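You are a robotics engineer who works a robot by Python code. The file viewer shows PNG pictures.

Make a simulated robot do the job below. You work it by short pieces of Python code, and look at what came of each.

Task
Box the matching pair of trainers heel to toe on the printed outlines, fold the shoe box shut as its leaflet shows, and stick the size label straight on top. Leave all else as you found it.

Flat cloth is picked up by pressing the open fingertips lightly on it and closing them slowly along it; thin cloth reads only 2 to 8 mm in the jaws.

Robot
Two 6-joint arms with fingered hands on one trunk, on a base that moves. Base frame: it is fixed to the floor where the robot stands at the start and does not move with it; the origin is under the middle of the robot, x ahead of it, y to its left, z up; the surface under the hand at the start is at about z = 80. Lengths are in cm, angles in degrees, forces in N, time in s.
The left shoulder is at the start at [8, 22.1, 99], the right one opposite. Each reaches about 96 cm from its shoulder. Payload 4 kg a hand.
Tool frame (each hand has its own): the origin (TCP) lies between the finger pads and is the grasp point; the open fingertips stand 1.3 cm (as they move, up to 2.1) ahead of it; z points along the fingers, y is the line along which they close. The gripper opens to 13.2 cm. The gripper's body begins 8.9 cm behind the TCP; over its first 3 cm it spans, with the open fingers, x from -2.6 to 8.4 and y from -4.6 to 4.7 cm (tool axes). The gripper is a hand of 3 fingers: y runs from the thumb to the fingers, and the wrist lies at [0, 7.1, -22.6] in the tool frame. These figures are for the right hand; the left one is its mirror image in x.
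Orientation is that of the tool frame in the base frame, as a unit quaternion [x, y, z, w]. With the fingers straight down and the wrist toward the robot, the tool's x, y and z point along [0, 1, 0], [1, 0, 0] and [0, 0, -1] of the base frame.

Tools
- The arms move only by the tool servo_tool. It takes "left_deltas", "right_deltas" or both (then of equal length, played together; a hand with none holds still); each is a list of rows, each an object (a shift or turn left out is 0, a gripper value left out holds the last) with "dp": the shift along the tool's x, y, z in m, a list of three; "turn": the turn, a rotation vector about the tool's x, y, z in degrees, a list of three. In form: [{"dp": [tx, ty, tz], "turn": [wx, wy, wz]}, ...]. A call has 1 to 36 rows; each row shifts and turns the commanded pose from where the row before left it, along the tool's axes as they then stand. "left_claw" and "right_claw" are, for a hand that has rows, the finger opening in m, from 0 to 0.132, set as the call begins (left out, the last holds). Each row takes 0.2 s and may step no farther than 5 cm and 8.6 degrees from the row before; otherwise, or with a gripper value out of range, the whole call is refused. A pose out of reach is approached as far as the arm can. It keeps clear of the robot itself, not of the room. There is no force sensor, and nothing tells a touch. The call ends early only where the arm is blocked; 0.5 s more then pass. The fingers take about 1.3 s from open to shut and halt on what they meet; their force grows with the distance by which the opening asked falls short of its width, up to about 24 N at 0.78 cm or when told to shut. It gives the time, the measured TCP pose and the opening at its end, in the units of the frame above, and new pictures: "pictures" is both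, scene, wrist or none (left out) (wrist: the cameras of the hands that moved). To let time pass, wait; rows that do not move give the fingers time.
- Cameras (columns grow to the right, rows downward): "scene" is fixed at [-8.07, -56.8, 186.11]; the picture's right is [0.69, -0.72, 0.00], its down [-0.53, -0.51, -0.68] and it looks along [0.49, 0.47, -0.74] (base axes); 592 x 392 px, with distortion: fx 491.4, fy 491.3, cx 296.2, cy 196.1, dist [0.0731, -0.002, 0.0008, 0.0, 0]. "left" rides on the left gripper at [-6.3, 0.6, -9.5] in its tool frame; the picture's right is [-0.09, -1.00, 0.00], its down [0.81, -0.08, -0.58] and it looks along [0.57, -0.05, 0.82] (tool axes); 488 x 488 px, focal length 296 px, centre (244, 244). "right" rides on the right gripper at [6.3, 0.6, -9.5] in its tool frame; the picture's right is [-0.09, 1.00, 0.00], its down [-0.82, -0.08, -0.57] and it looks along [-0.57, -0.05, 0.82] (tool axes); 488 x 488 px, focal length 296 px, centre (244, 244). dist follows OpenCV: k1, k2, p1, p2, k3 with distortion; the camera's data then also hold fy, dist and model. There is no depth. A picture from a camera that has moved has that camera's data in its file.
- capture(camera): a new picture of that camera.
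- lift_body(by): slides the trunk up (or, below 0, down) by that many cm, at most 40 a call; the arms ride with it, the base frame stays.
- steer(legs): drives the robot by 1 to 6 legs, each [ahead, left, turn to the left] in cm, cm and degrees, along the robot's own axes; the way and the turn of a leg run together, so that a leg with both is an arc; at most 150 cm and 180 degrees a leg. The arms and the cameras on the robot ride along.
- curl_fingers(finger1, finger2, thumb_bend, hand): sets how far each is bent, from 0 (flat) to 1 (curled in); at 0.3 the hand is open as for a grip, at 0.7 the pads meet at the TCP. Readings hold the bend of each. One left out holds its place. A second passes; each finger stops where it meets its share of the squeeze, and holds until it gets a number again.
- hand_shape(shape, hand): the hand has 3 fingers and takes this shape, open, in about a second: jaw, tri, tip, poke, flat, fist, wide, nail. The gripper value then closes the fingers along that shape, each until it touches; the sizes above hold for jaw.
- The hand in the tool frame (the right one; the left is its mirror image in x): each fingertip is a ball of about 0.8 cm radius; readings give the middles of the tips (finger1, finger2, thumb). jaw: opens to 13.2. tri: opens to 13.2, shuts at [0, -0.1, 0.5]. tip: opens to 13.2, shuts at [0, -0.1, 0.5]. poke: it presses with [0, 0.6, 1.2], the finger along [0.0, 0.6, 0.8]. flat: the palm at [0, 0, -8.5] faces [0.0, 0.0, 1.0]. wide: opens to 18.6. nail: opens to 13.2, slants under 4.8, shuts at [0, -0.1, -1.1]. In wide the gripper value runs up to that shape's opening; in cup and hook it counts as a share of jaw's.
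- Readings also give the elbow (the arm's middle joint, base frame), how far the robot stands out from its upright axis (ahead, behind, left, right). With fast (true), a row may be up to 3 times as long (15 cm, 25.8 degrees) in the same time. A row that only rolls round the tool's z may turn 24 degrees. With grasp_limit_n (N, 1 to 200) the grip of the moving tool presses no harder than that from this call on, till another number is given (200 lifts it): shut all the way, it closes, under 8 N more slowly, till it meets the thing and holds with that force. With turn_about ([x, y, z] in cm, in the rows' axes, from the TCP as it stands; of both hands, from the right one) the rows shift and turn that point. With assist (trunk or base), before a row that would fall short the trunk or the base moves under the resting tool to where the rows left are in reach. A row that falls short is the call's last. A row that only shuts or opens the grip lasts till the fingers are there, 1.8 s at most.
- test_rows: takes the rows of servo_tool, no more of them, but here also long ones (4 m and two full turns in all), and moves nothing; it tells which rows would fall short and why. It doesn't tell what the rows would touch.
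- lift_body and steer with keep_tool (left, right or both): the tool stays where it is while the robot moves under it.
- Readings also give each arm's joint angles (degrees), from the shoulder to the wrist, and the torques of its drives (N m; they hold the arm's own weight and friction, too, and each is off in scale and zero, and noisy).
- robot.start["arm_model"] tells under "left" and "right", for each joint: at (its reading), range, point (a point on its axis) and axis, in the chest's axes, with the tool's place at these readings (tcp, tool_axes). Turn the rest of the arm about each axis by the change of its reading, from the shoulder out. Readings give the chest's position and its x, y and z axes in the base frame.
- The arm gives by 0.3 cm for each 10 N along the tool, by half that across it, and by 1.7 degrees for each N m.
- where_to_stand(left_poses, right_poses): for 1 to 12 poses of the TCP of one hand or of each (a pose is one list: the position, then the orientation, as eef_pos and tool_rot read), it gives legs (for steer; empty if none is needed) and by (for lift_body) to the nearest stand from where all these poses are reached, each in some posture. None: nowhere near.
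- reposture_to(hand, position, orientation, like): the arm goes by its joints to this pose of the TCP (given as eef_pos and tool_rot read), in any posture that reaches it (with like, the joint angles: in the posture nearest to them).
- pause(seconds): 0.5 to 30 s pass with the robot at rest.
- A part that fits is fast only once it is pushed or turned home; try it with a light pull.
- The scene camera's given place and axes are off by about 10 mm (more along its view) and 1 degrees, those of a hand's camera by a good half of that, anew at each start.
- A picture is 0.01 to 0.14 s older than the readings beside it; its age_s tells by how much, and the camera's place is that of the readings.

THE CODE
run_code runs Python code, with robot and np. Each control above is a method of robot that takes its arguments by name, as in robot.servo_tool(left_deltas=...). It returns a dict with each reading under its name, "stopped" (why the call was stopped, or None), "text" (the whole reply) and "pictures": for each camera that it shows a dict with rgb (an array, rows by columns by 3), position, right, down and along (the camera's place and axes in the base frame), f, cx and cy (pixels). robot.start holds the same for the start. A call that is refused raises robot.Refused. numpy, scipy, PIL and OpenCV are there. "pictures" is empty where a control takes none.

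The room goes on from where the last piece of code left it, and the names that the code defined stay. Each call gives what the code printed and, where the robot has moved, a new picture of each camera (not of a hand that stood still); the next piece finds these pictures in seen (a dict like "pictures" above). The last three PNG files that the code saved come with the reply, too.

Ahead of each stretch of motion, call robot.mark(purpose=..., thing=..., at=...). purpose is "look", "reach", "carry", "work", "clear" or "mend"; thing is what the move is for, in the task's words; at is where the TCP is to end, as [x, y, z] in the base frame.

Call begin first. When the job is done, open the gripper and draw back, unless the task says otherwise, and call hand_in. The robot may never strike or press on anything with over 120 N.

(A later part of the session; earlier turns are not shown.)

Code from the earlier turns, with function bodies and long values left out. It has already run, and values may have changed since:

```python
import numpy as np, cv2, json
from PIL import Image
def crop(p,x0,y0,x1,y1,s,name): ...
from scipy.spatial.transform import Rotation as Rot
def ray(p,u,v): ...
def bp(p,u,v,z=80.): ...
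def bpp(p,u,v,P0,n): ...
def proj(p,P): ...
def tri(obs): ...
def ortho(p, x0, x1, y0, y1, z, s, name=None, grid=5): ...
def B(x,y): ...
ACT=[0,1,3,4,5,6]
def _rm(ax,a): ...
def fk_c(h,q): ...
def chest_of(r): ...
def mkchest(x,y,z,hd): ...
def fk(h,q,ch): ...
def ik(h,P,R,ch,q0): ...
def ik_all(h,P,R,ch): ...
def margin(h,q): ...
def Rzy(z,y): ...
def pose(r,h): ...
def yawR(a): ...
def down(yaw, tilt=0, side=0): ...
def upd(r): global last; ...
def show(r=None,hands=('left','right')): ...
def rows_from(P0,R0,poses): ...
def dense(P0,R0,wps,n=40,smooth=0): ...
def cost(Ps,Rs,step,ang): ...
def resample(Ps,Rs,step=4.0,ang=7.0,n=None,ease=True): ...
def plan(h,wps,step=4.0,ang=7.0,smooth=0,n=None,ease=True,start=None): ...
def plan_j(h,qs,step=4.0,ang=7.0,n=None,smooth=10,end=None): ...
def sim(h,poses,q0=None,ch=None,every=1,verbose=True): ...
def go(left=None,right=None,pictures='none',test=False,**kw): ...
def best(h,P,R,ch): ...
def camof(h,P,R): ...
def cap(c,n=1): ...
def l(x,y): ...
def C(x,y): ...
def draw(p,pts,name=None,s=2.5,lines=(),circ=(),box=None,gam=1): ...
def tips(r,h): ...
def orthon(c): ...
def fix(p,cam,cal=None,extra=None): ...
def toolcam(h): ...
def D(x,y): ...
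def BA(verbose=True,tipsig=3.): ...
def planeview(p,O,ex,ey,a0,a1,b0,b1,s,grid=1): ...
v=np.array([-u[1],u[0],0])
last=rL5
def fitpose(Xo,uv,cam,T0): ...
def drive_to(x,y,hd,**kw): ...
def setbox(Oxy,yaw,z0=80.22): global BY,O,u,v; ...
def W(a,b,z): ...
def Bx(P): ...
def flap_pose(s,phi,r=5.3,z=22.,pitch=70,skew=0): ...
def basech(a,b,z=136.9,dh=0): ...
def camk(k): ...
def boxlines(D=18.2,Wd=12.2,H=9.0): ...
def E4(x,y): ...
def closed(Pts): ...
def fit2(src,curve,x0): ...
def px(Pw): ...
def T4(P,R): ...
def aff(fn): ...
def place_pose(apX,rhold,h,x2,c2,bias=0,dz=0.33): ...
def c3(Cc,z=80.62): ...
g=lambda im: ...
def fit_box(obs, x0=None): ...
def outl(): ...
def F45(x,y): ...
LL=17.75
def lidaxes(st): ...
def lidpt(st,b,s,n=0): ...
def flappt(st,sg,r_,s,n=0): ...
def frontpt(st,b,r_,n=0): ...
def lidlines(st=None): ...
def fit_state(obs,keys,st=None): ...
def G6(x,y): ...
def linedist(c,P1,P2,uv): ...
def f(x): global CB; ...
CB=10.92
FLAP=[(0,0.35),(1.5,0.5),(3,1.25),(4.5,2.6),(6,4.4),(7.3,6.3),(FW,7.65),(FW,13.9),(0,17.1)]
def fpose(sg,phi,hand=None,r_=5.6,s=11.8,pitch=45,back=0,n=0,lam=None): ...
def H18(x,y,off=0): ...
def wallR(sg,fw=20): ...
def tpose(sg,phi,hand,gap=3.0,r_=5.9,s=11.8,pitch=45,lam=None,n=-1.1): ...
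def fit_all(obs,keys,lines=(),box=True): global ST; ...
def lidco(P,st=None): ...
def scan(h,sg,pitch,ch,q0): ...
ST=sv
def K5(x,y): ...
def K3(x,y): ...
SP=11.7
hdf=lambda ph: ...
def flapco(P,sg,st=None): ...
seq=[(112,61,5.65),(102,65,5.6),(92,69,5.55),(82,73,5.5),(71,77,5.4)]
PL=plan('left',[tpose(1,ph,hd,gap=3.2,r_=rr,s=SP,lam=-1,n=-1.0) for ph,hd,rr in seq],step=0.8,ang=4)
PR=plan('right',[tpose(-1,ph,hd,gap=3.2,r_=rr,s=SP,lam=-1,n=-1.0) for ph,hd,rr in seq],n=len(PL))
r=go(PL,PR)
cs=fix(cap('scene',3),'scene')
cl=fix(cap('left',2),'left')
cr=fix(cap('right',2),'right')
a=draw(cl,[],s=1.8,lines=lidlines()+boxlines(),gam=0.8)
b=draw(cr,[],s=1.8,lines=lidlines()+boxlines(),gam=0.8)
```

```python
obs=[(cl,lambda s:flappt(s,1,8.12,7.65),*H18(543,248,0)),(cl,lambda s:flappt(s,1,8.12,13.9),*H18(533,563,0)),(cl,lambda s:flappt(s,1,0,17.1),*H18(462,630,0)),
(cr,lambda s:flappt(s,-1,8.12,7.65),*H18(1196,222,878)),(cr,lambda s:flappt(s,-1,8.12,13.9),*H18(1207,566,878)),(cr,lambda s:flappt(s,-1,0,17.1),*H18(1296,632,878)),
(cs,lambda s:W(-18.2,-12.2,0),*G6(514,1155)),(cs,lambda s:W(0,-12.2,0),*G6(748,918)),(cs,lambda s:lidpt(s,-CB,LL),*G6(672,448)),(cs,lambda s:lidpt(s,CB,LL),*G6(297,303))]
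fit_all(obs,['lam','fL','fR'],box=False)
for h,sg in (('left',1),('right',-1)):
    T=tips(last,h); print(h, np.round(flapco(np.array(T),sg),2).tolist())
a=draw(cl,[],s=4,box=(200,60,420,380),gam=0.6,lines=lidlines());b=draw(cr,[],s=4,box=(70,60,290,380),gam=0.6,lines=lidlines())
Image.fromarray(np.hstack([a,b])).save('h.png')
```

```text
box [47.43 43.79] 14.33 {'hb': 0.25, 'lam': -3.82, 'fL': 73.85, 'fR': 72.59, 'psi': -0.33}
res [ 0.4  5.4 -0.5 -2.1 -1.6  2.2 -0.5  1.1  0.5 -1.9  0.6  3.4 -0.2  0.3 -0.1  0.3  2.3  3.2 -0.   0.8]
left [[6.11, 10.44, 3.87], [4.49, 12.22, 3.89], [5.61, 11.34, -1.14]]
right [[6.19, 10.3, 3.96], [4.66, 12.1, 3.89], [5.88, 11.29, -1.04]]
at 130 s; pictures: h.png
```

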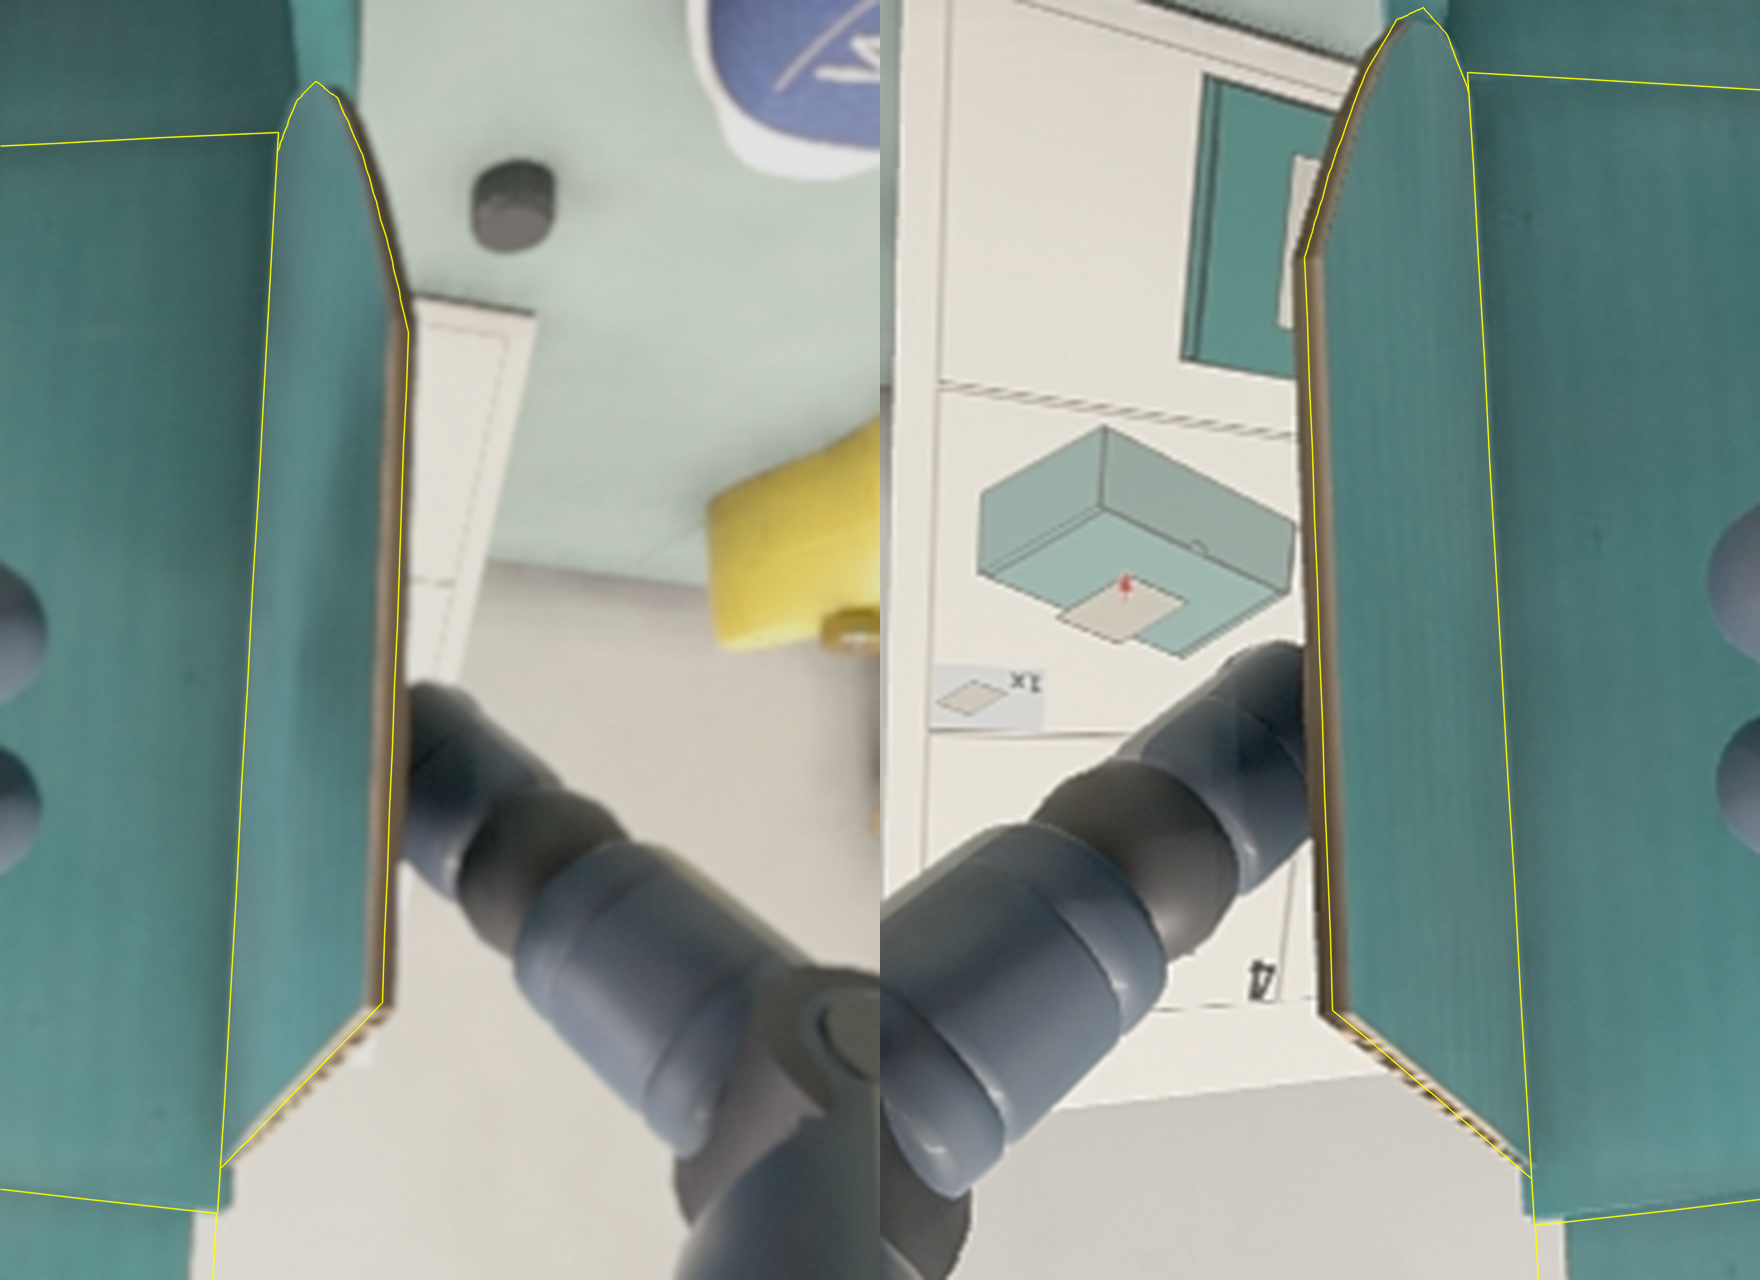

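```python
ch=chest_of(last)
lam0=ST['lam'];LAM=44
Lp0=fpose(1,92,hand=87,r_=6.0,s=11.2,pitch=42,lam=lam0)
Lseq=[fpose(1,f,hand=87,r_=6.0,s=11.2,pitch=42,lam=la) for la,f in zip(np.linspace(lam0,LAM,13),[92,93,94,95,95,95,95,95,95,95,94,93,92])]
def Rw(yaw,pitch,sg=-1,roll=0):
    # hand pointing along box u turned by yaw (left +), pitch below horizontal; y across (to the left for the right hand)
    d=yawR(BY+yaw)@np.array([np.cos(np.radians(pitch)),0,-np.sin(np.radians(pitch))]);y=yawR(BY+yaw)@np.array([0,-sg,0])
    return Rzy(d,y)@Rot.from_euler('z',roll,degrees=True).as_matrix()
def thumbpose(R,f,la,r_=5.7,s=11.3,gap=3.2,n=-1.0):
    st=dict(ST,lam=la,fR=f);return flappt(st,-1,r_,s,n)-R@np.array([0,-(gap/2+0.85),0.45]),R
print(Rw(14,46).round(2),pose(last,'right')[1].round(2))
Rseq=[thumbpose(Rw(24,pt),f,la) for la,f,pt in zip(np.linspace(lam0,LAM,13),[92,93,94,96,96,96,96,96,96,96,95,94,93],np.linspace(46,30,13))]
sim('left',[Lp0]+Lseq,every=4);sim('right',Rseq,every=4)
P,R=Lseq[-1];print('left TCP',Bx(P),'cam',Bx(P+R@[-6.3,0.6,-9.5]),'corner',Bx(P+R@[-8.4,0.6,-8.9]))
PL=plan('left',[Lp0]+Lseq,step=1.5,ang=4.5);PR=plan('right',[thumbpose(Rw(24,46),78,lam0)]+Rseq,n=len(PL));print(len(PL));print(go(PL,PR,test=True))
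```

```text
[[-0.63 -0.47  0.61]
 [-0.34  0.88  0.33]
 [-0.69  0.   -0.72]] [[-0.64 -0.46  0.61]
 [-0.33  0.89  0.33]
 [-0.69  0.01 -0.72]]
0 [ 39.49  52.83 101.37] [ -32.12   -0.63  128.91  -59.45 -105.7   -69.25] err 0.00 dq 9 elb [-1.56 53.88 99.32] wr [ 25.45  42.86 117.57]
4 [37.31 51.95 99.96] [-38.98 -10.52 129.33 -66.04 -98.41 -51.67] err 0.00 dq 6 elb [-7.42 56.67 99.29] wr [ 20.36  41.24 112.48]
8 [34.82 51.31 97.4 ] [-47.3  -19.74 122.57 -77.56 -93.4  -25.15] err 0.00 dq 7 elb [-11.93  60.68 100.27] wr [ 15.24  39.93 104.2 ]
12 [33.03 51.07 94.21] [-52.45 -22.15 108.53 -89.37 -94.54   0.82] err 0.00 dq 6 elb [-12.53  62.34 100.69] wr [12.46 39.44 94.77]
13 [32.71 51.1  93.35] [-52.9  -21.74 104.07 -92.12 -95.41   7.04] err 0.00 dq 6 elb [-12.29  62.22 100.61] wr [12.16 39.47 92.32]
0 [ 43.85  32.95 101.45] [-25.27  -4.76 133.55 -37.99 -84.54 -88.54] err 0.00 dq 8 elb [ 3.47 12.03 99.19] wr [ 27.17  28.78 117.68]
4 [40.77 32.57 99.6 ] [-28.38 -14.25 135.84 -41.35 -76.56 -78.39] err 0.00 dq 3 elb [-1.43  8.21 99.59] wr [ 22.96  27.5  114.3 ]
8 [38.43 31.96 96.99] [-30.92 -22.88 134.66 -46.6  -67.16 -65.66] err 0.00 dq 3 elb [ -5.46   4.4  100.84] wr [ 19.61  26.09 110.03]
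12 [36.96 31.27 93.83] [-32.37 -29.07 130.14 -54.21 -57.9  -50.8 ] err 0.00 dq 4 elb [ -8.1    1.62 102.24] wr [ 17.26  24.7  105.11]
left TCP [-12.45  10.73  13.13] cam [-21.73  10.72   6.49] corner [-21.06  10.77   4.41]
14
every row is in reach
left fingertips at the last pose, as now bent (base frame): [[33.6, 48.9, 92.1], [33.5, 48.8, 94.5], [32.5, 53.7, 93.5]]
right fingertips at the last pose, as now bent (base frame): [[35.5, 33.0, 92.6], [36.4, 33.7, 94.7], [38.9, 29.4, 93.7]]
at 130 s; pictures: scene
```

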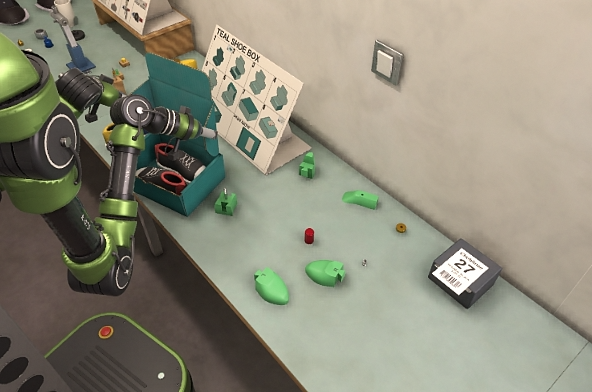

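```python
BALL={'right':np.array([[1.2,0.8,0.5],[-1.2,0.8,0.5],[0,-0.9,0.4]]),'left':np.array([[-1.2,0.8,0.5],[1.2,0.8,0.5],[0,-0.9,0.4]])}
def frontpush(la,psi,R,r_=5.8,b=0,gap=0,h='right'):
    st=dict(ST,lam=la,psi=psi);C0=frontpt(st,b,r_,-(0.95+gap));nrm=frontpt(st,0,0,1)-frontpt(st,0,0,0)
    Bs=BALL[h]@R.T;lead=(Bs@nrm).max()-Bs[0]@nrm
    return C0-Bs[0]-nrm*lead,R
q=np.array(sim('right',Rseq,verbose=False)[0])
for yw in (0,10,20):
  print('yaw',yw);q0=q
  for la,psi,pt in [(44,0,58),(44,30,52),(44,60,42),(44,88,30),(52,106,20),(66,106,8)]:
    P,R=frontpush(la,psi,Rw(yw,pt));q0,e=ik('right',P,R,ch,q0);pts=fk('right',q0,ch)[2]
    print(la,psi,Bx(P),q0[ACT],'e %.2f'%e,'elb',pts[3],'wr',Bx(pts[5]),'cam',Bx(P+R@[6.3,0.6,-9.5]))
ql=sim('left',Lseq,verbose=False)[0];print('left wrist box',Bx(fk('left',ql,ch)[2][5]))
for yw,pt in [(-30,60),(-45,60),(-60,55),(-75,55),(-90,55)]:
  for la in (50,66,90):
    R=Rw(yw,pt,sg=1);P=lidpt(dict(ST,lam=la),3,13,-1.5)
    q1,e=ik('left',P,R,ch,last['left_joint angles']);pts=fk('left',q1,ch)[2]
    print(yw,pt,la,Bx(P),q1[ACT],'e %.2f'%e,'wr',Bx(pts[5]),'cam lid',lidco(P+R@[-6.3,0.6,-9.5],dict(ST,lam=la)))
```

```text
yaw 0
44 0 [-14.83  -0.8   27.91] [ -51.59    4.71  134.99  -67.1  -115.    -81.57] e 5.26 elb [ 6.19 17.68 99.82] wr [-29.44   3.27  43.23] cam [-25.2   -0.2   32.63]
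44 30 [-16.91  -0.8   25.66] [ -55.72   -0.98  136.22  -67.77 -115.    -72.27] e 4.02 elb [ 4.22 14.52 99.32] wr [-32.39   3.25  40.72] cam [-27.72  -0.2   29.27]
44 60 [-17.66  -0.8   22.76] [ -61.04   -5.49  133.11  -70.93 -115.    -58.44] e 1.79 elb [ 2.99 11.82 99.18] wr [-34.82   4.6   36.84] cam [-28.94  -0.2   24.44]
44 88 [-17.01  -0.8   20.13] [ -65.54   -8.76  126.2   -75.6  -113.13  -41.81] e 0.00 elb [ 2.43  9.74 99.23] wr [-36.54   6.27  31.41] cam [-28.39  -0.2   19.43]
52 106 [-17.    -0.8   16.45] [ -68.38  -12.91  117.45  -78.51 -108.66  -23.72] e 0.00 elb [ 1.98  7.06 99.47] wr [-38.19   6.27  24.17] cam [-28.09  -0.2   13.78]
66 106 [-18.2   -0.8   12.12] [ -72.63  -14.52  103.93  -83.29 -108.35   -2.5 ] e 0.00 elb [ 2.19  5.97 99.62] wr [-40.53   6.27  15.26] cam [-28.48  -0.2    7.2 ]
yaw 10
44 0 [-14.7   -0.66  27.91] [ -50.53    5.81  136.62  -63.45 -115.    -88.51] e 3.17 elb [ 6.66 18.24 99.95] wr [-29.32   2.55  44.54] cam [-25.02  -1.87  32.63]
44 30 [-16.78  -0.68  25.66] [ -54.93    0.07  138.14  -64.78 -115.    -79.37] e 1.73 elb [ 4.56 15.12 99.38] wr [-32.37   2.62  42.14] cam [-27.53  -1.96  29.27]
44 60 [-17.53  -0.71  22.76] [ -60.37   -6.48  136.1   -67.59 -112.28  -64.  ] e 0.00 elb [ 2.77 11.21 99.19] wr [-35.26   3.34  37.86] cam [-28.74  -2.08  24.44]
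44 88 [-16.88  -0.76  20.13] [ -63.45  -14.16  130.97  -70.88 -102.65  -44.42] e 0.00 elb [ 1.36  6.38 99.58] wr [-37.34   2.81  31.41] cam [-28.19  -2.14  19.43]
52 106 [-16.98  -0.8   16.5 ] [-66.44 -18.88 122.34 -75.95 -97.12 -25.25] e 0.00 elb [  0.92   3.34 100.16] wr [-39.08   2.49  24.22] cam [-28.    -2.13  13.83]
66 106 [-18.24  -0.84  12.14] [-71.15 -20.69 108.75 -83.53 -96.8   -2.47] e 0.00 elb [  1.43   2.06 100.45] wr [-41.46   2.24  15.28] cam [-28.47  -2.04   7.23]
yaw 20
44 0 [-14.6   -0.49  27.91] [ -48.59    7.05  138.35  -58.22 -115.    -95.83] e 1.31 elb [  7.29  18.79 100.13] wr [-28.94   1.43  45.92] cam [-24.56  -3.48  32.63]
44 30 [-16.67  -0.53  25.66] [ -52.95    0.64  140.45  -59.64 -113.8   -86.6 ] e 0.00 elb [ 4.84 15.4  99.42] wr [-32.14   1.36  43.44] cam [-27.04  -3.67  29.27]
44 60 [-17.41  -0.6   22.76] [ -57.17  -10.65  140.    -60.51 -103.    -68.41] e 0.00 elb [ 1.68  8.7  99.32] wr [-35.58   0.3   37.86] cam [-28.21  -3.9   24.44]
44 88 [-16.75  -0.69  20.13] [-59.42 -19.28 134.96 -65.07 -90.56 -48.1 ] e 0.00 elb [ -0.18   3.41 100.22] wr [-37.52  -0.73  31.41] cam [-27.65  -4.02  19.43]
52 106 [-17.08  -0.77  16.6 ] [-62.5  -24.6  126.48 -72.89 -83.6  -27.38] e 0.00 elb [ -0.74   0.05 101.2 ] wr [-39.41  -1.38  24.31] cam [-27.7   -4.    13.93]
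66 106 [-18.37  -0.86  12.18] [-67.43 -26.54 112.67 -84.23 -82.97  -2.01] e 0.00 elb [  0.01  -1.39 101.63] wr [-41.77  -1.86  15.32] cam [-28.24  -3.82   7.27]
left wrist box [-35.24   4.54  12.1 ]
-30 60 50 [-8.9   3.   18.76] [ -35.62    1.28  128.61  -45.85 -102.86  -90.75] e 0.00 wr [-22.2    2.51  38.29] cam lid [ 7.58 23.26  0.48]
-30 60 66 [-11.17   3.    15.91] [ -38.27   -3.7   128.57  -46.39 -100.89  -85.55] e 0.00 wr [-24.47   2.51  35.44] cam lid [ 7.58 23.41 -2.42]
-30 60 90 [-12.9    3.    10.75] [-40.49  -9.09 124.5  -46.31 -95.74 -77.3 ] e 0.00 wr [-26.2    2.51  30.29] cam lid [ 7.58 22.14 -6.58]
-45 60 50 [-8.9   3.   18.76] [ -30.4    -1.36  131.59  -34.44  -93.13 -102.86] e 0.00 wr [-21.87   5.97  38.29] cam lid [ 9.79 22.12 -0.48]
-45 60 66 [-11.17   3.    15.91] [-32.91  -6.68 131.59 -35.85 -89.92 -98.17] e 0.00 wr [-24.14   5.97  35.44] cam lid [ 9.79 22.05 -3.03]
-45 60 90 [-12.9    3.    10.75] [-35.04 -12.37 127.44 -37.37 -83.12 -90.81] e 0.00 wr [-25.88   5.97  30.29] cam lid [ 9.79 20.64 -6.58]
-60 55 50 [-8.9   3.   18.76] [ -22.43   -5.46  133.82  -17.6   -79.99 -114.85] e 0.00 wr [-21.49  10.67  37.23] cam lid [11.89 20.14 -0.95]
-60 55 66 [-11.17   3.    15.91] [ -24.58  -11.07  133.7   -19.61  -75.11 -111.29] e 0.00 wr [-23.76  10.67  34.39] cam lid [11.89 20.02 -2.94]
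-60 55 90 [-12.9    3.    10.75] [ -26.44  -16.78  129.24  -22.3   -66.2  -105.8 ] e 0.00 wr [-25.49  10.67  29.23] cam lid [11.89 18.82 -5.67]
-75 55 50 [-8.9   3.   18.76] [ -15.33   -3.9   132.22   -0.3   -77.24 -132.27] e 0.00 wr [-19.08  13.66  37.23] cam lid [13.09 18.23 -2.56]
-75 55 66 [-11.17   3.    15.91] [ -16.88   -9.62  132.38   -1.58  -71.71 -130.86] e 0.00 wr [-21.35  13.66  34.39] cam lid [13.09 17.73 -3.96]
-75 55 90 [-12.9    3.    10.75] [ -18.23  -15.46  128.18   -2.9   -61.72 -129.14] e 0.00 wr [-23.08  13.66  29.23] cam lid [13.09 16.33 -5.67]
-90 55 50 [-8.9   3.   18.76] [  -9.74   -0.51  128.55   15.89  -79.17 -148.64] e 0.00 wr [-15.97  15.93  37.24] cam lid [13.61 16.14 -4.31]
-90 55 66 [-11.17   3.    15.91] [ -10.78   -6.14  129.06   15.42  -74.01 -149.22] e 0.00 wr [-18.24  15.93  34.39] cam lid [13.61 15.24 -5.06]
-90 55 90 [-12.9    3.    10.75] [ -11.68  -11.96  125.23   15.69  -64.5  -151.17] e 0.00 wr [-19.97  15.93  29.23] cam lid [13.61 13.6  -5.67]
at 130 s; pictures: none, as the robot has not moved
```

```python
robot.mark(purpose='work',thing='side flaps of the shoe box',at=Lp0[0].tolist())
PL=plan('left',[Lp0],n=3);PR=plan('right',[thumbpose(Rw(24,46),77,lam0)],n=3)
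r=go(PL,PR);print(r['stopped'])
PR=plan('right',[thumbpose(Rw(24,46),92,lam0)],n=3);PL=[Lp0]*3
r=go(PL,PR,left_claw=0.0);print(r['stopped']);show()
ST.update(fL=92,fR=92)
cs=fix(cap('scene',3),'scene');cl=fix(cap('left',2),'left');cr=fix(cap('right',2),'right')
a=draw(cl,[],s=1.8,lines=lidlines()+boxlines(),gam=0.8);b=draw(cr,[],s=1.8,lines=lidlines()+boxlines(),gam=0.8)
Image.fromarray(np.hstack([a,b])).save('h.png')
for h,sg in (('left',1),('right',-1)):
    T=tips(last,h); print(h, np.round(flapco(np.array(T),sg),2).tolist())
```

```text
None
None
left P [39.48, 52.82, 101.35] z [0.68, 0.14, -0.72] y [0.2, -0.98, -0.0] w 1.85 q [ -32.5   -1.   129.3  -60.1 -105.8  -69.3]
right P [43.85, 32.96, 101.53] z [0.55, 0.43, -0.72] y [-0.62, 0.79, -0.0] w 3.27 q [-26.   -4.8 133.8 -38.8 -85.  -88.2]
base [-8.61, 31.99, 10.0] chest [-8.55, 32.01, 136.85] t 132.1
left [[6.81, 10.28, 0.74], [5.23, 12.08, 0.9], [5.86, 11.29, -2.74]]
right [[8.42, 10.26, 3.02], [7.06, 12.06, 3.77], [5.64, 11.4, -1.19]]
at 133 s; pictures: scene, right, left, h.png
```

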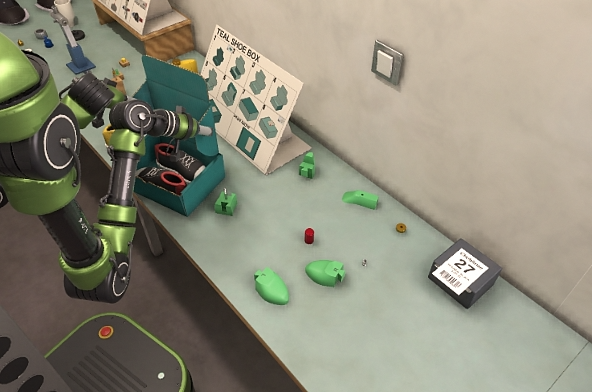

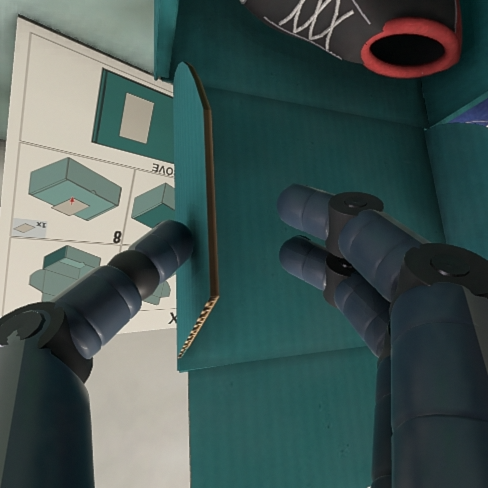

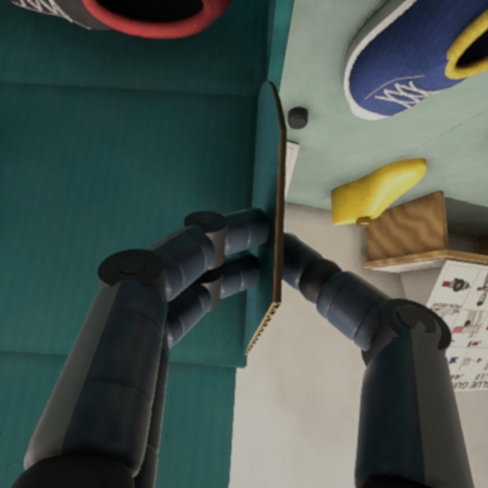

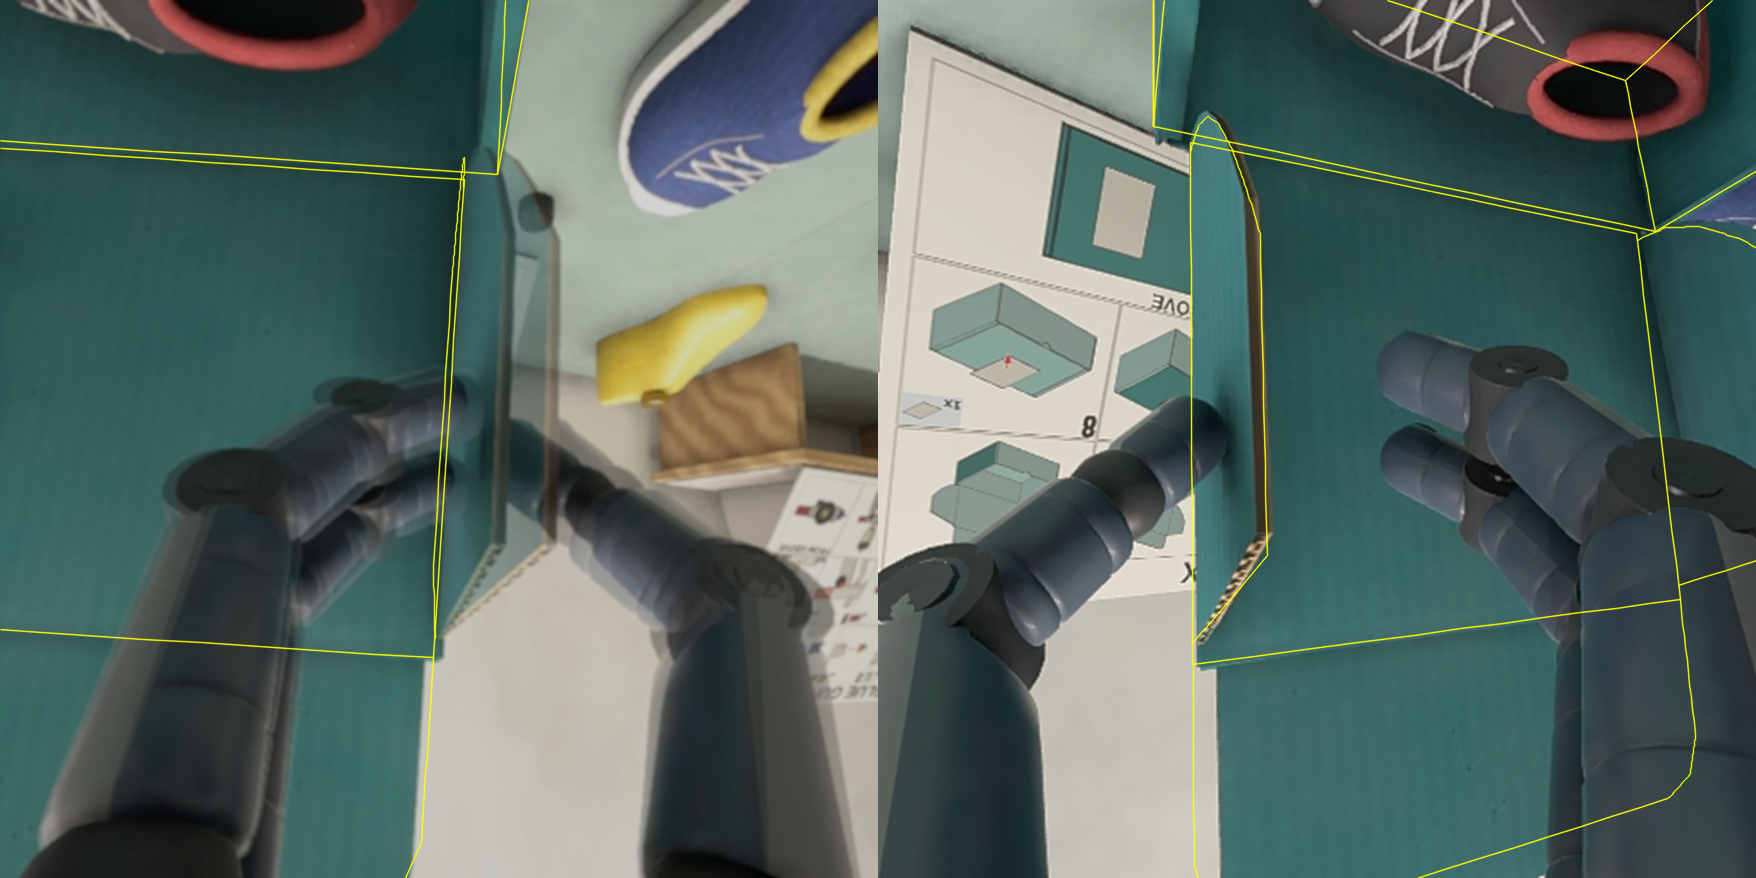

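```python
rr=robot.capture(camera='left');print({k:v for k,v in rr.items() if k not in('pictures',)})
cs=fix(cap('scene',3),'scene');cl=fix(cap('left',2),'left');cr=fix(cap('right',2),'right')
a=draw(cl,[],s=1.8,lines=lidlines()+boxlines(),gam=0.8);b=draw(cr,[],s=1.8,lines=lidlines()+boxlines(),gam=0.8)
Image.fromarray(np.hstack([a,b])).save('h.png')
draw(cs,[],'s2.png',s=6,box=(100,25,270,225),gam=0.8,lines=lidlines()+boxlines())
```

```text
{'stopped': None, 'text': 'taken', 'taken': ''}
at 133 s; pictures: h.png, s2.png
```

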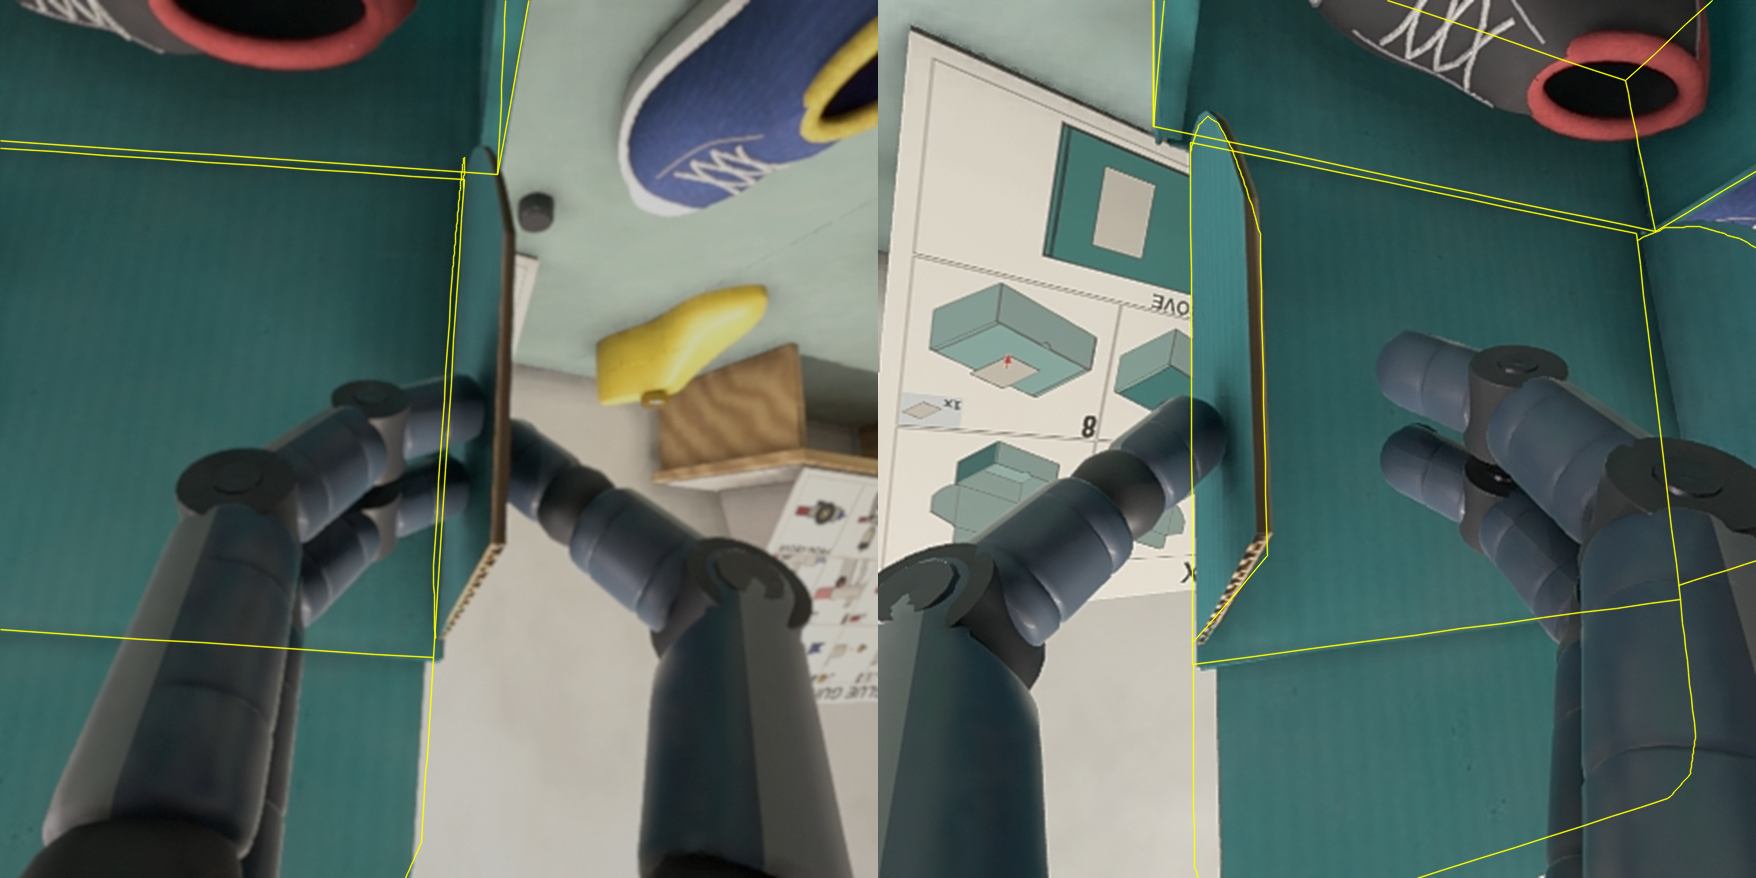

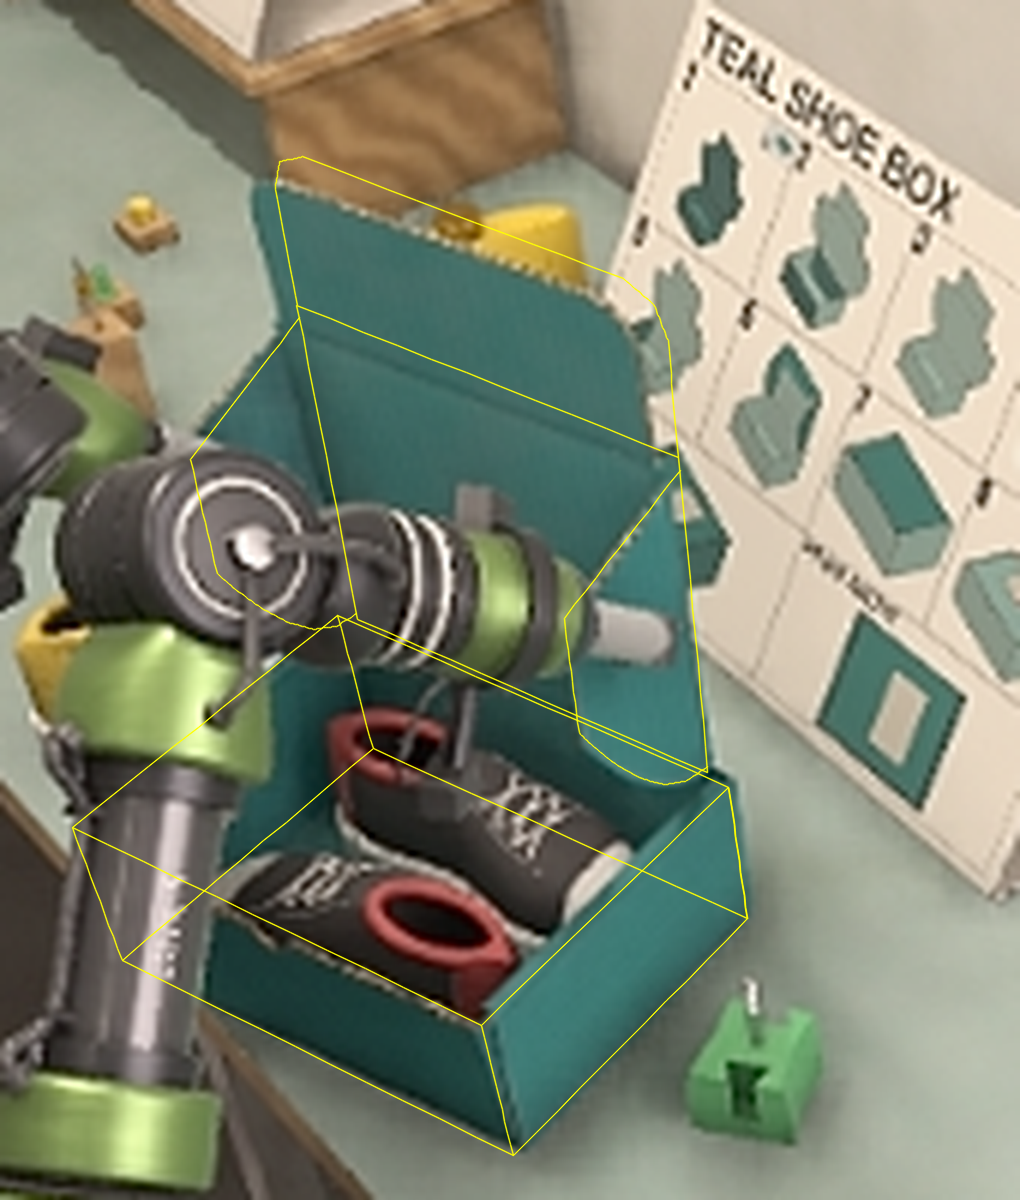

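```python
t=robot.test_rows(left_deltas=[{'dp':[0,0,0],'turn':[0,0,0]}],right_deltas=[{'dp':[0,0,0],'turn':[0,0,0]}]);print(t['text'],t.keys())
obs=[(cl,lambda s:flappt(s,1,8.12,7.65),*H18(509,232,0)),(cl,lambda s:flappt(s,1,8.12,13.9),*H18(498,543,0)),(cl,lambda s:flappt(s,1,0,17.1),*H18(441,636,0)),
(cr,lambda s:flappt(s,-1,8.12,7.65),*H18(1254,205,878)),(cr,lambda s:flappt(s,-1,8.12,13.9),*H18(1265,535,878)),(cr,lambda s:flappt(s,-1,0,17.1),*H18(1199,641,878)),
(cs,lambda s:W(-18.2,-12.2,0),*G6(514,1155)),(cs,lambda s:W(0,-12.2,0),*G6(748,918)),(cs,lambda s:lidpt(s,-CB,LL),*G6(662,462)),(cs,lambda s:lidpt(s,CB,LL),*G6(281,318))]
fit_all(obs,['lam','fL','fR'],box=False)
import re
def tipsnow():
    t=robot.test_rows(left_deltas=[{'dp':[0,0,0],'turn':[0,0,0]}],right_deltas=[{'dp':[0,0,0],'turn':[0,0,0]}])['text']
    return {h:np.array(eval(re.search(h+r' fingertips at the last pose[^\[]*(\[\[.*?\]\])',t).group(1))) for h in ('left','right')}
T=tipsnow()
for h,sg in (('left',1),('right',-1)):
    P,R=pose(last,h);print(h,flapco(T[h],sg).round(2).tolist(),'tool',((T[h]-P)@R).round(2).tolist())
```

```text
every row is in reach
left fingertips at the last pose, as now bent (base frame): [[38.8, 52.8, 100.4], [40.5, 53.2, 102.1], [39.2, 54.5, 101.3]]
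right fingertips at the last pose, as now bent (base frame): [[41.9, 34.6, 100.2], [43.2, 35.7, 102.0], [45.6, 31.2, 101.2]] dict_keys(['stopped', 'text', 'every row is in reach', 'left fingertips at the last pose, as now bent (base frame)', 'right fingertips at the last pose, as now bent (base frame)', 'pictures'])
box [47.43 43.79] 14.33 {'hb': 0.25, 'lam': -0.75, 'fL': 83.72, 'fR': 90.46, 'psi': -0.33}
res [ 0.3  9.2 -0.7  3.4 -3.2  4.4 -0.2 -3.3  0.4 -1.5 -1.2  4.3 -0.2  0.3 -0.1  0.3  1.2  2.1  0.5 -1.1]
left [[6.32, 10.85, 0.75], [4.61, 12.57, 0.59], [5.7, 11.76, -0.88]] tool [[-1.14, -0.11, 0.21], [1.29, -0.17, 0.21], [0.0, -1.7, 0.08]]
right [[7.89, 10.63, 3.32], [6.39, 12.45, 4.08], [5.13, 11.66, -0.86]] tool [[1.29, 2.5, 0.59], [-1.19, 2.55, 0.47], [0.03, -2.46, 0.45]]
at 133 s; pictures: scene
```

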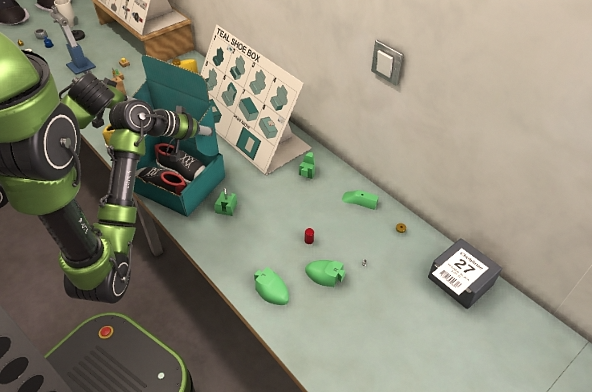

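```python
ST['lam']=-0.4
P0,R0=pose(last,'left');ct=np.array([0,-0.92,0.15]);c0=flapco(P0+R0@ct,1);print(c0)
H_,d_,nn_=lidaxes(ST);print('rel pitch',np.degrees(np.arcsin(-R0[:,2]@d_)))
def lidR(la): 
    _,d,nn=lidaxes(dict(ST,lam=la));return np.stack([v,d,nn],1)
Rrel=lidR(ST['lam']).T@R0;f0=ST['fL']
def Lpose(la,f,dh,ct_=None):
    # dh: extra turn of the hand about the crease (toward larger flap angle)
    g=np.radians(dh);Rd=np.array([[np.cos(g),0,-np.sin(g)],[0,1,0],[np.sin(g),0,np.cos(g)]])
    R=lidR(la)@Rd@Rrel
    return flappt(dict(ST,lam=la,fL=f),1,c0[0],c0[1],c0[2])-R@(ct if ct_ is None else ct_),R
print(Lpose(-0.4,f0,0)[0],P0)
las=np.array([-0.4,4,9,14,19,24,29,34,39,44]);fl=np.interp(las,[-0.4,19,36,44],[f0,94,94,92]);dh=(fl-f0)*0.65
Lseq=[Lpose(*x) for x in zip(las,fl,dh)]
fr=np.interp(las,[-0.4,14,36,44],[90.5,95,95,93]);pts_=np.interp(las,[-0.4,44],[46,30])
Rseq=[thumbpose(Rw(24,pt),f,la,r_=5.2,s=11.6,n=-0.88) for la,f,pt in zip(las,fr,pts_)]
print(Rseq[0][0],pose(last,'right')[0])
sim('left',Lseq,every=2);sim('right',Rseq,every=2)
P,R=Lseq[-1];print('left TCP',Bx(P),'z',R[:,2],'cam',Bx(P+R@[-6.3,0.6,-9.5]),'corner',Bx(P+R@[-8.4,0.6,-8.9]))
PL=plan('left',Lseq[1:5],n=7);PR=plan('right',Rseq[1:5],n=7);print(go(PL,PR,test=True))
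```

```text
[ 5.54 11.74 -0.11]
rel pitch 45.30670616450905
[ 39.48  52.82 101.35] [ 39.48  52.82 101.35]
[ 43.7   32.88 101.43] [ 43.85  32.96 101.53]
0 [ 39.48  52.82 101.35] [ -32.37   -0.6   128.68  -60.04 -105.73  -69.18] err 0.00 dq 1 elb [-1.56 53.84 99.33] wr [ 25.47  42.67 117.46]
2 [ 37.8   51.89 100.28] [ -38.84   -6.81  127.9   -66.55 -103.44  -53.81] err 0.00 dq 8 elb [-5.3  55.47 99.18] wr [ 22.05  40.36 113.61]
4 [36.27 50.97 98.85] [ -45.36  -11.42  123.96  -72.98 -103.33  -36.33] err 0.00 dq 9 elb [-7.73 57.29 99.35] wr [ 19.2   38.14 108.98]
6 [34.83 50.6  97.12] [ -50.06  -15.97  118.8   -78.51 -101.43  -20.1 ] err 0.00 dq 8 elb [-9.81 59.44 99.76] wr [ 16.34  37.41 103.68]
8 [33.67 50.38 95.16] [ -53.45  -18.25  110.93  -84.28 -100.9    -4.25] err 0.00 dq 8 elb [-10.61  60.74 100.06] wr [14.3  37.1  97.89]
9 [33.19 50.38 94.1 ] [ -54.38  -18.73  106.15  -87.4  -100.67    3.31] err 0.00 dq 8 elb [-10.74  61.06 100.13] wr [13.54 37.26 94.82]
0 [ 43.7   32.88 101.43] [-25.36  -5.   133.76 -38.06 -84.56 -88.48] err 0.00 dq 1 elb [ 3.34 11.93 99.18] wr [ 27.02  28.71 117.66]
2 [ 41.81  32.67 100.41] [-27.21 -10.81 135.49 -39.88 -79.74 -82.52] err 0.00 dq 3 elb [ 0.29  9.63 99.32] wr [ 24.4   27.92 115.69]
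4 [40.06 32.36 99.01] [-29.08 -16.87 135.95 -42.57 -73.86 -75.06] err 0.00 dq 4 elb [-2.71  7.06 99.88] wr [ 21.93  27.04 113.21]
6 [38.62 31.98 97.33] [-30.69 -22.36 134.96 -46.19 -67.62 -66.52] err 0.00 dq 4 elb [ -5.25   4.62 100.74] wr [ 19.81  26.13 110.4 ]
8 [37.5  31.62 95.42] [-32.06 -26.84 132.53 -50.96 -61.58 -56.9 ] err 0.00 dq 5 elb [ -7.15   2.56 101.68] wr [ 18.08  25.28 107.31]
9 [37.09 31.4  94.4 ] [-32.45 -28.63 130.85 -53.69 -58.63 -51.84] err 0.00 dq 5 elb [ -7.89   1.76 102.13] wr [ 17.38  24.83 105.68]
left TCP [-12.16   9.91  13.88] z [ 0.96  0.28 -0.02] cam [-21.77   8.8    7.82] corner [-21.22   8.76   5.71]
every row is in reach
left fingertips at the last pose, as now bent (base frame): [[35.9, 51.0, 97.7], [36.9, 51.3, 99.9], [35.9, 52.6, 98.8]]
right fingertips at the last pose, as now bent (base frame): [[38.2, 34.2, 97.7], [39.4, 35.0, 99.6], [41.8, 30.6, 98.7]]
at 133 s; pictures: scene
```

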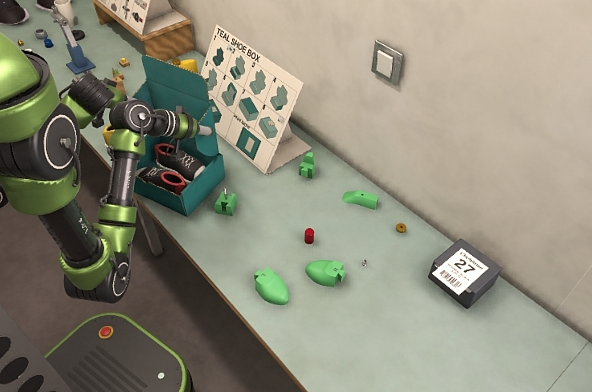

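```python
yws=np.interp(las,[-0.4,14],[24,30])
Rseq=[thumbpose(Rw(yw,pt),f,la,r_=5.2,s=11.6,n=-0.88) for la,f,pt,yw in zip(las,fr,pts_,yws)]
PL=plan('left',Lseq[1:5],n=7);PR=plan('right',Rseq[1:5],n=7)
robot.mark(purpose='work',thing='lid of the shoe box',at=Lseq[-1][0].tolist())
r=go(PL,PR);print(r['stopped']);show()
ST.update(lam=19,fL=94,fR=95)
def look(name='h.png',extra=(),sbox=(100,25,270,225),sl=True):
    global cs,cl,cr
    cs=fix(cap('scene',3),'scene');cl=fix(cap('left',2),'left');cr=fix(cap('right',2),'right')
    Ls=lidlines()+boxlines()+list(extra)
    a=draw(cl,[],s=1.8,lines=Ls,gam=0.8);b=draw(cr,[],s=1.8,lines=Ls,gam=0.8)
    Image.fromarray(np.hstack([a,b])).save(name)
    draw(cs,[],'s2.png',s=6,box=sbox,gam=0.8,lines=Ls if sl else ())
look()
for h,sg in (('left',1),('right',-1)):
    print(h,flapco(tips(last,h),sg).round(2).tolist(),last[h+'_fingertips'])
```

```text
None
left P [36.09, 50.98, 99.02] z [0.85, 0.27, -0.44] y [0.31, -0.95, 0.02] w 0.93 q [ -45.5  -11.7  124.5  -73.2 -103.5  -36.5]
right P [39.71, 32.3, 99.03] z [0.55, 0.55, -0.63] y [-0.7, 0.71, 0.01] w 3.19 q [-24.7 -18.8 137.4 -34.9 -67.6 -81.9]
base [-8.61, 31.99, 10.0] chest [-8.64, 32.0, 136.89] t 134.7
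left [[6.51, 11.06, 0.61], [4.76, 12.76, 0.66], [5.67, 11.98, -0.9]] [[-1.24, -0.13, 0.17], [1.2, -0.09, 0.2], [0.0, -1.64, 0.12]]
right [[8.8, 11.68, 2.87], [7.1, 13.08, 3.75], [5.25, 11.62, -0.88]] [[1.19, 2.38, 0.6], [-1.18, 2.41, 0.52], [0.01, -2.65, 0.43]]
at 135 s; pictures: scene, right, left, h.png, s2.png
```

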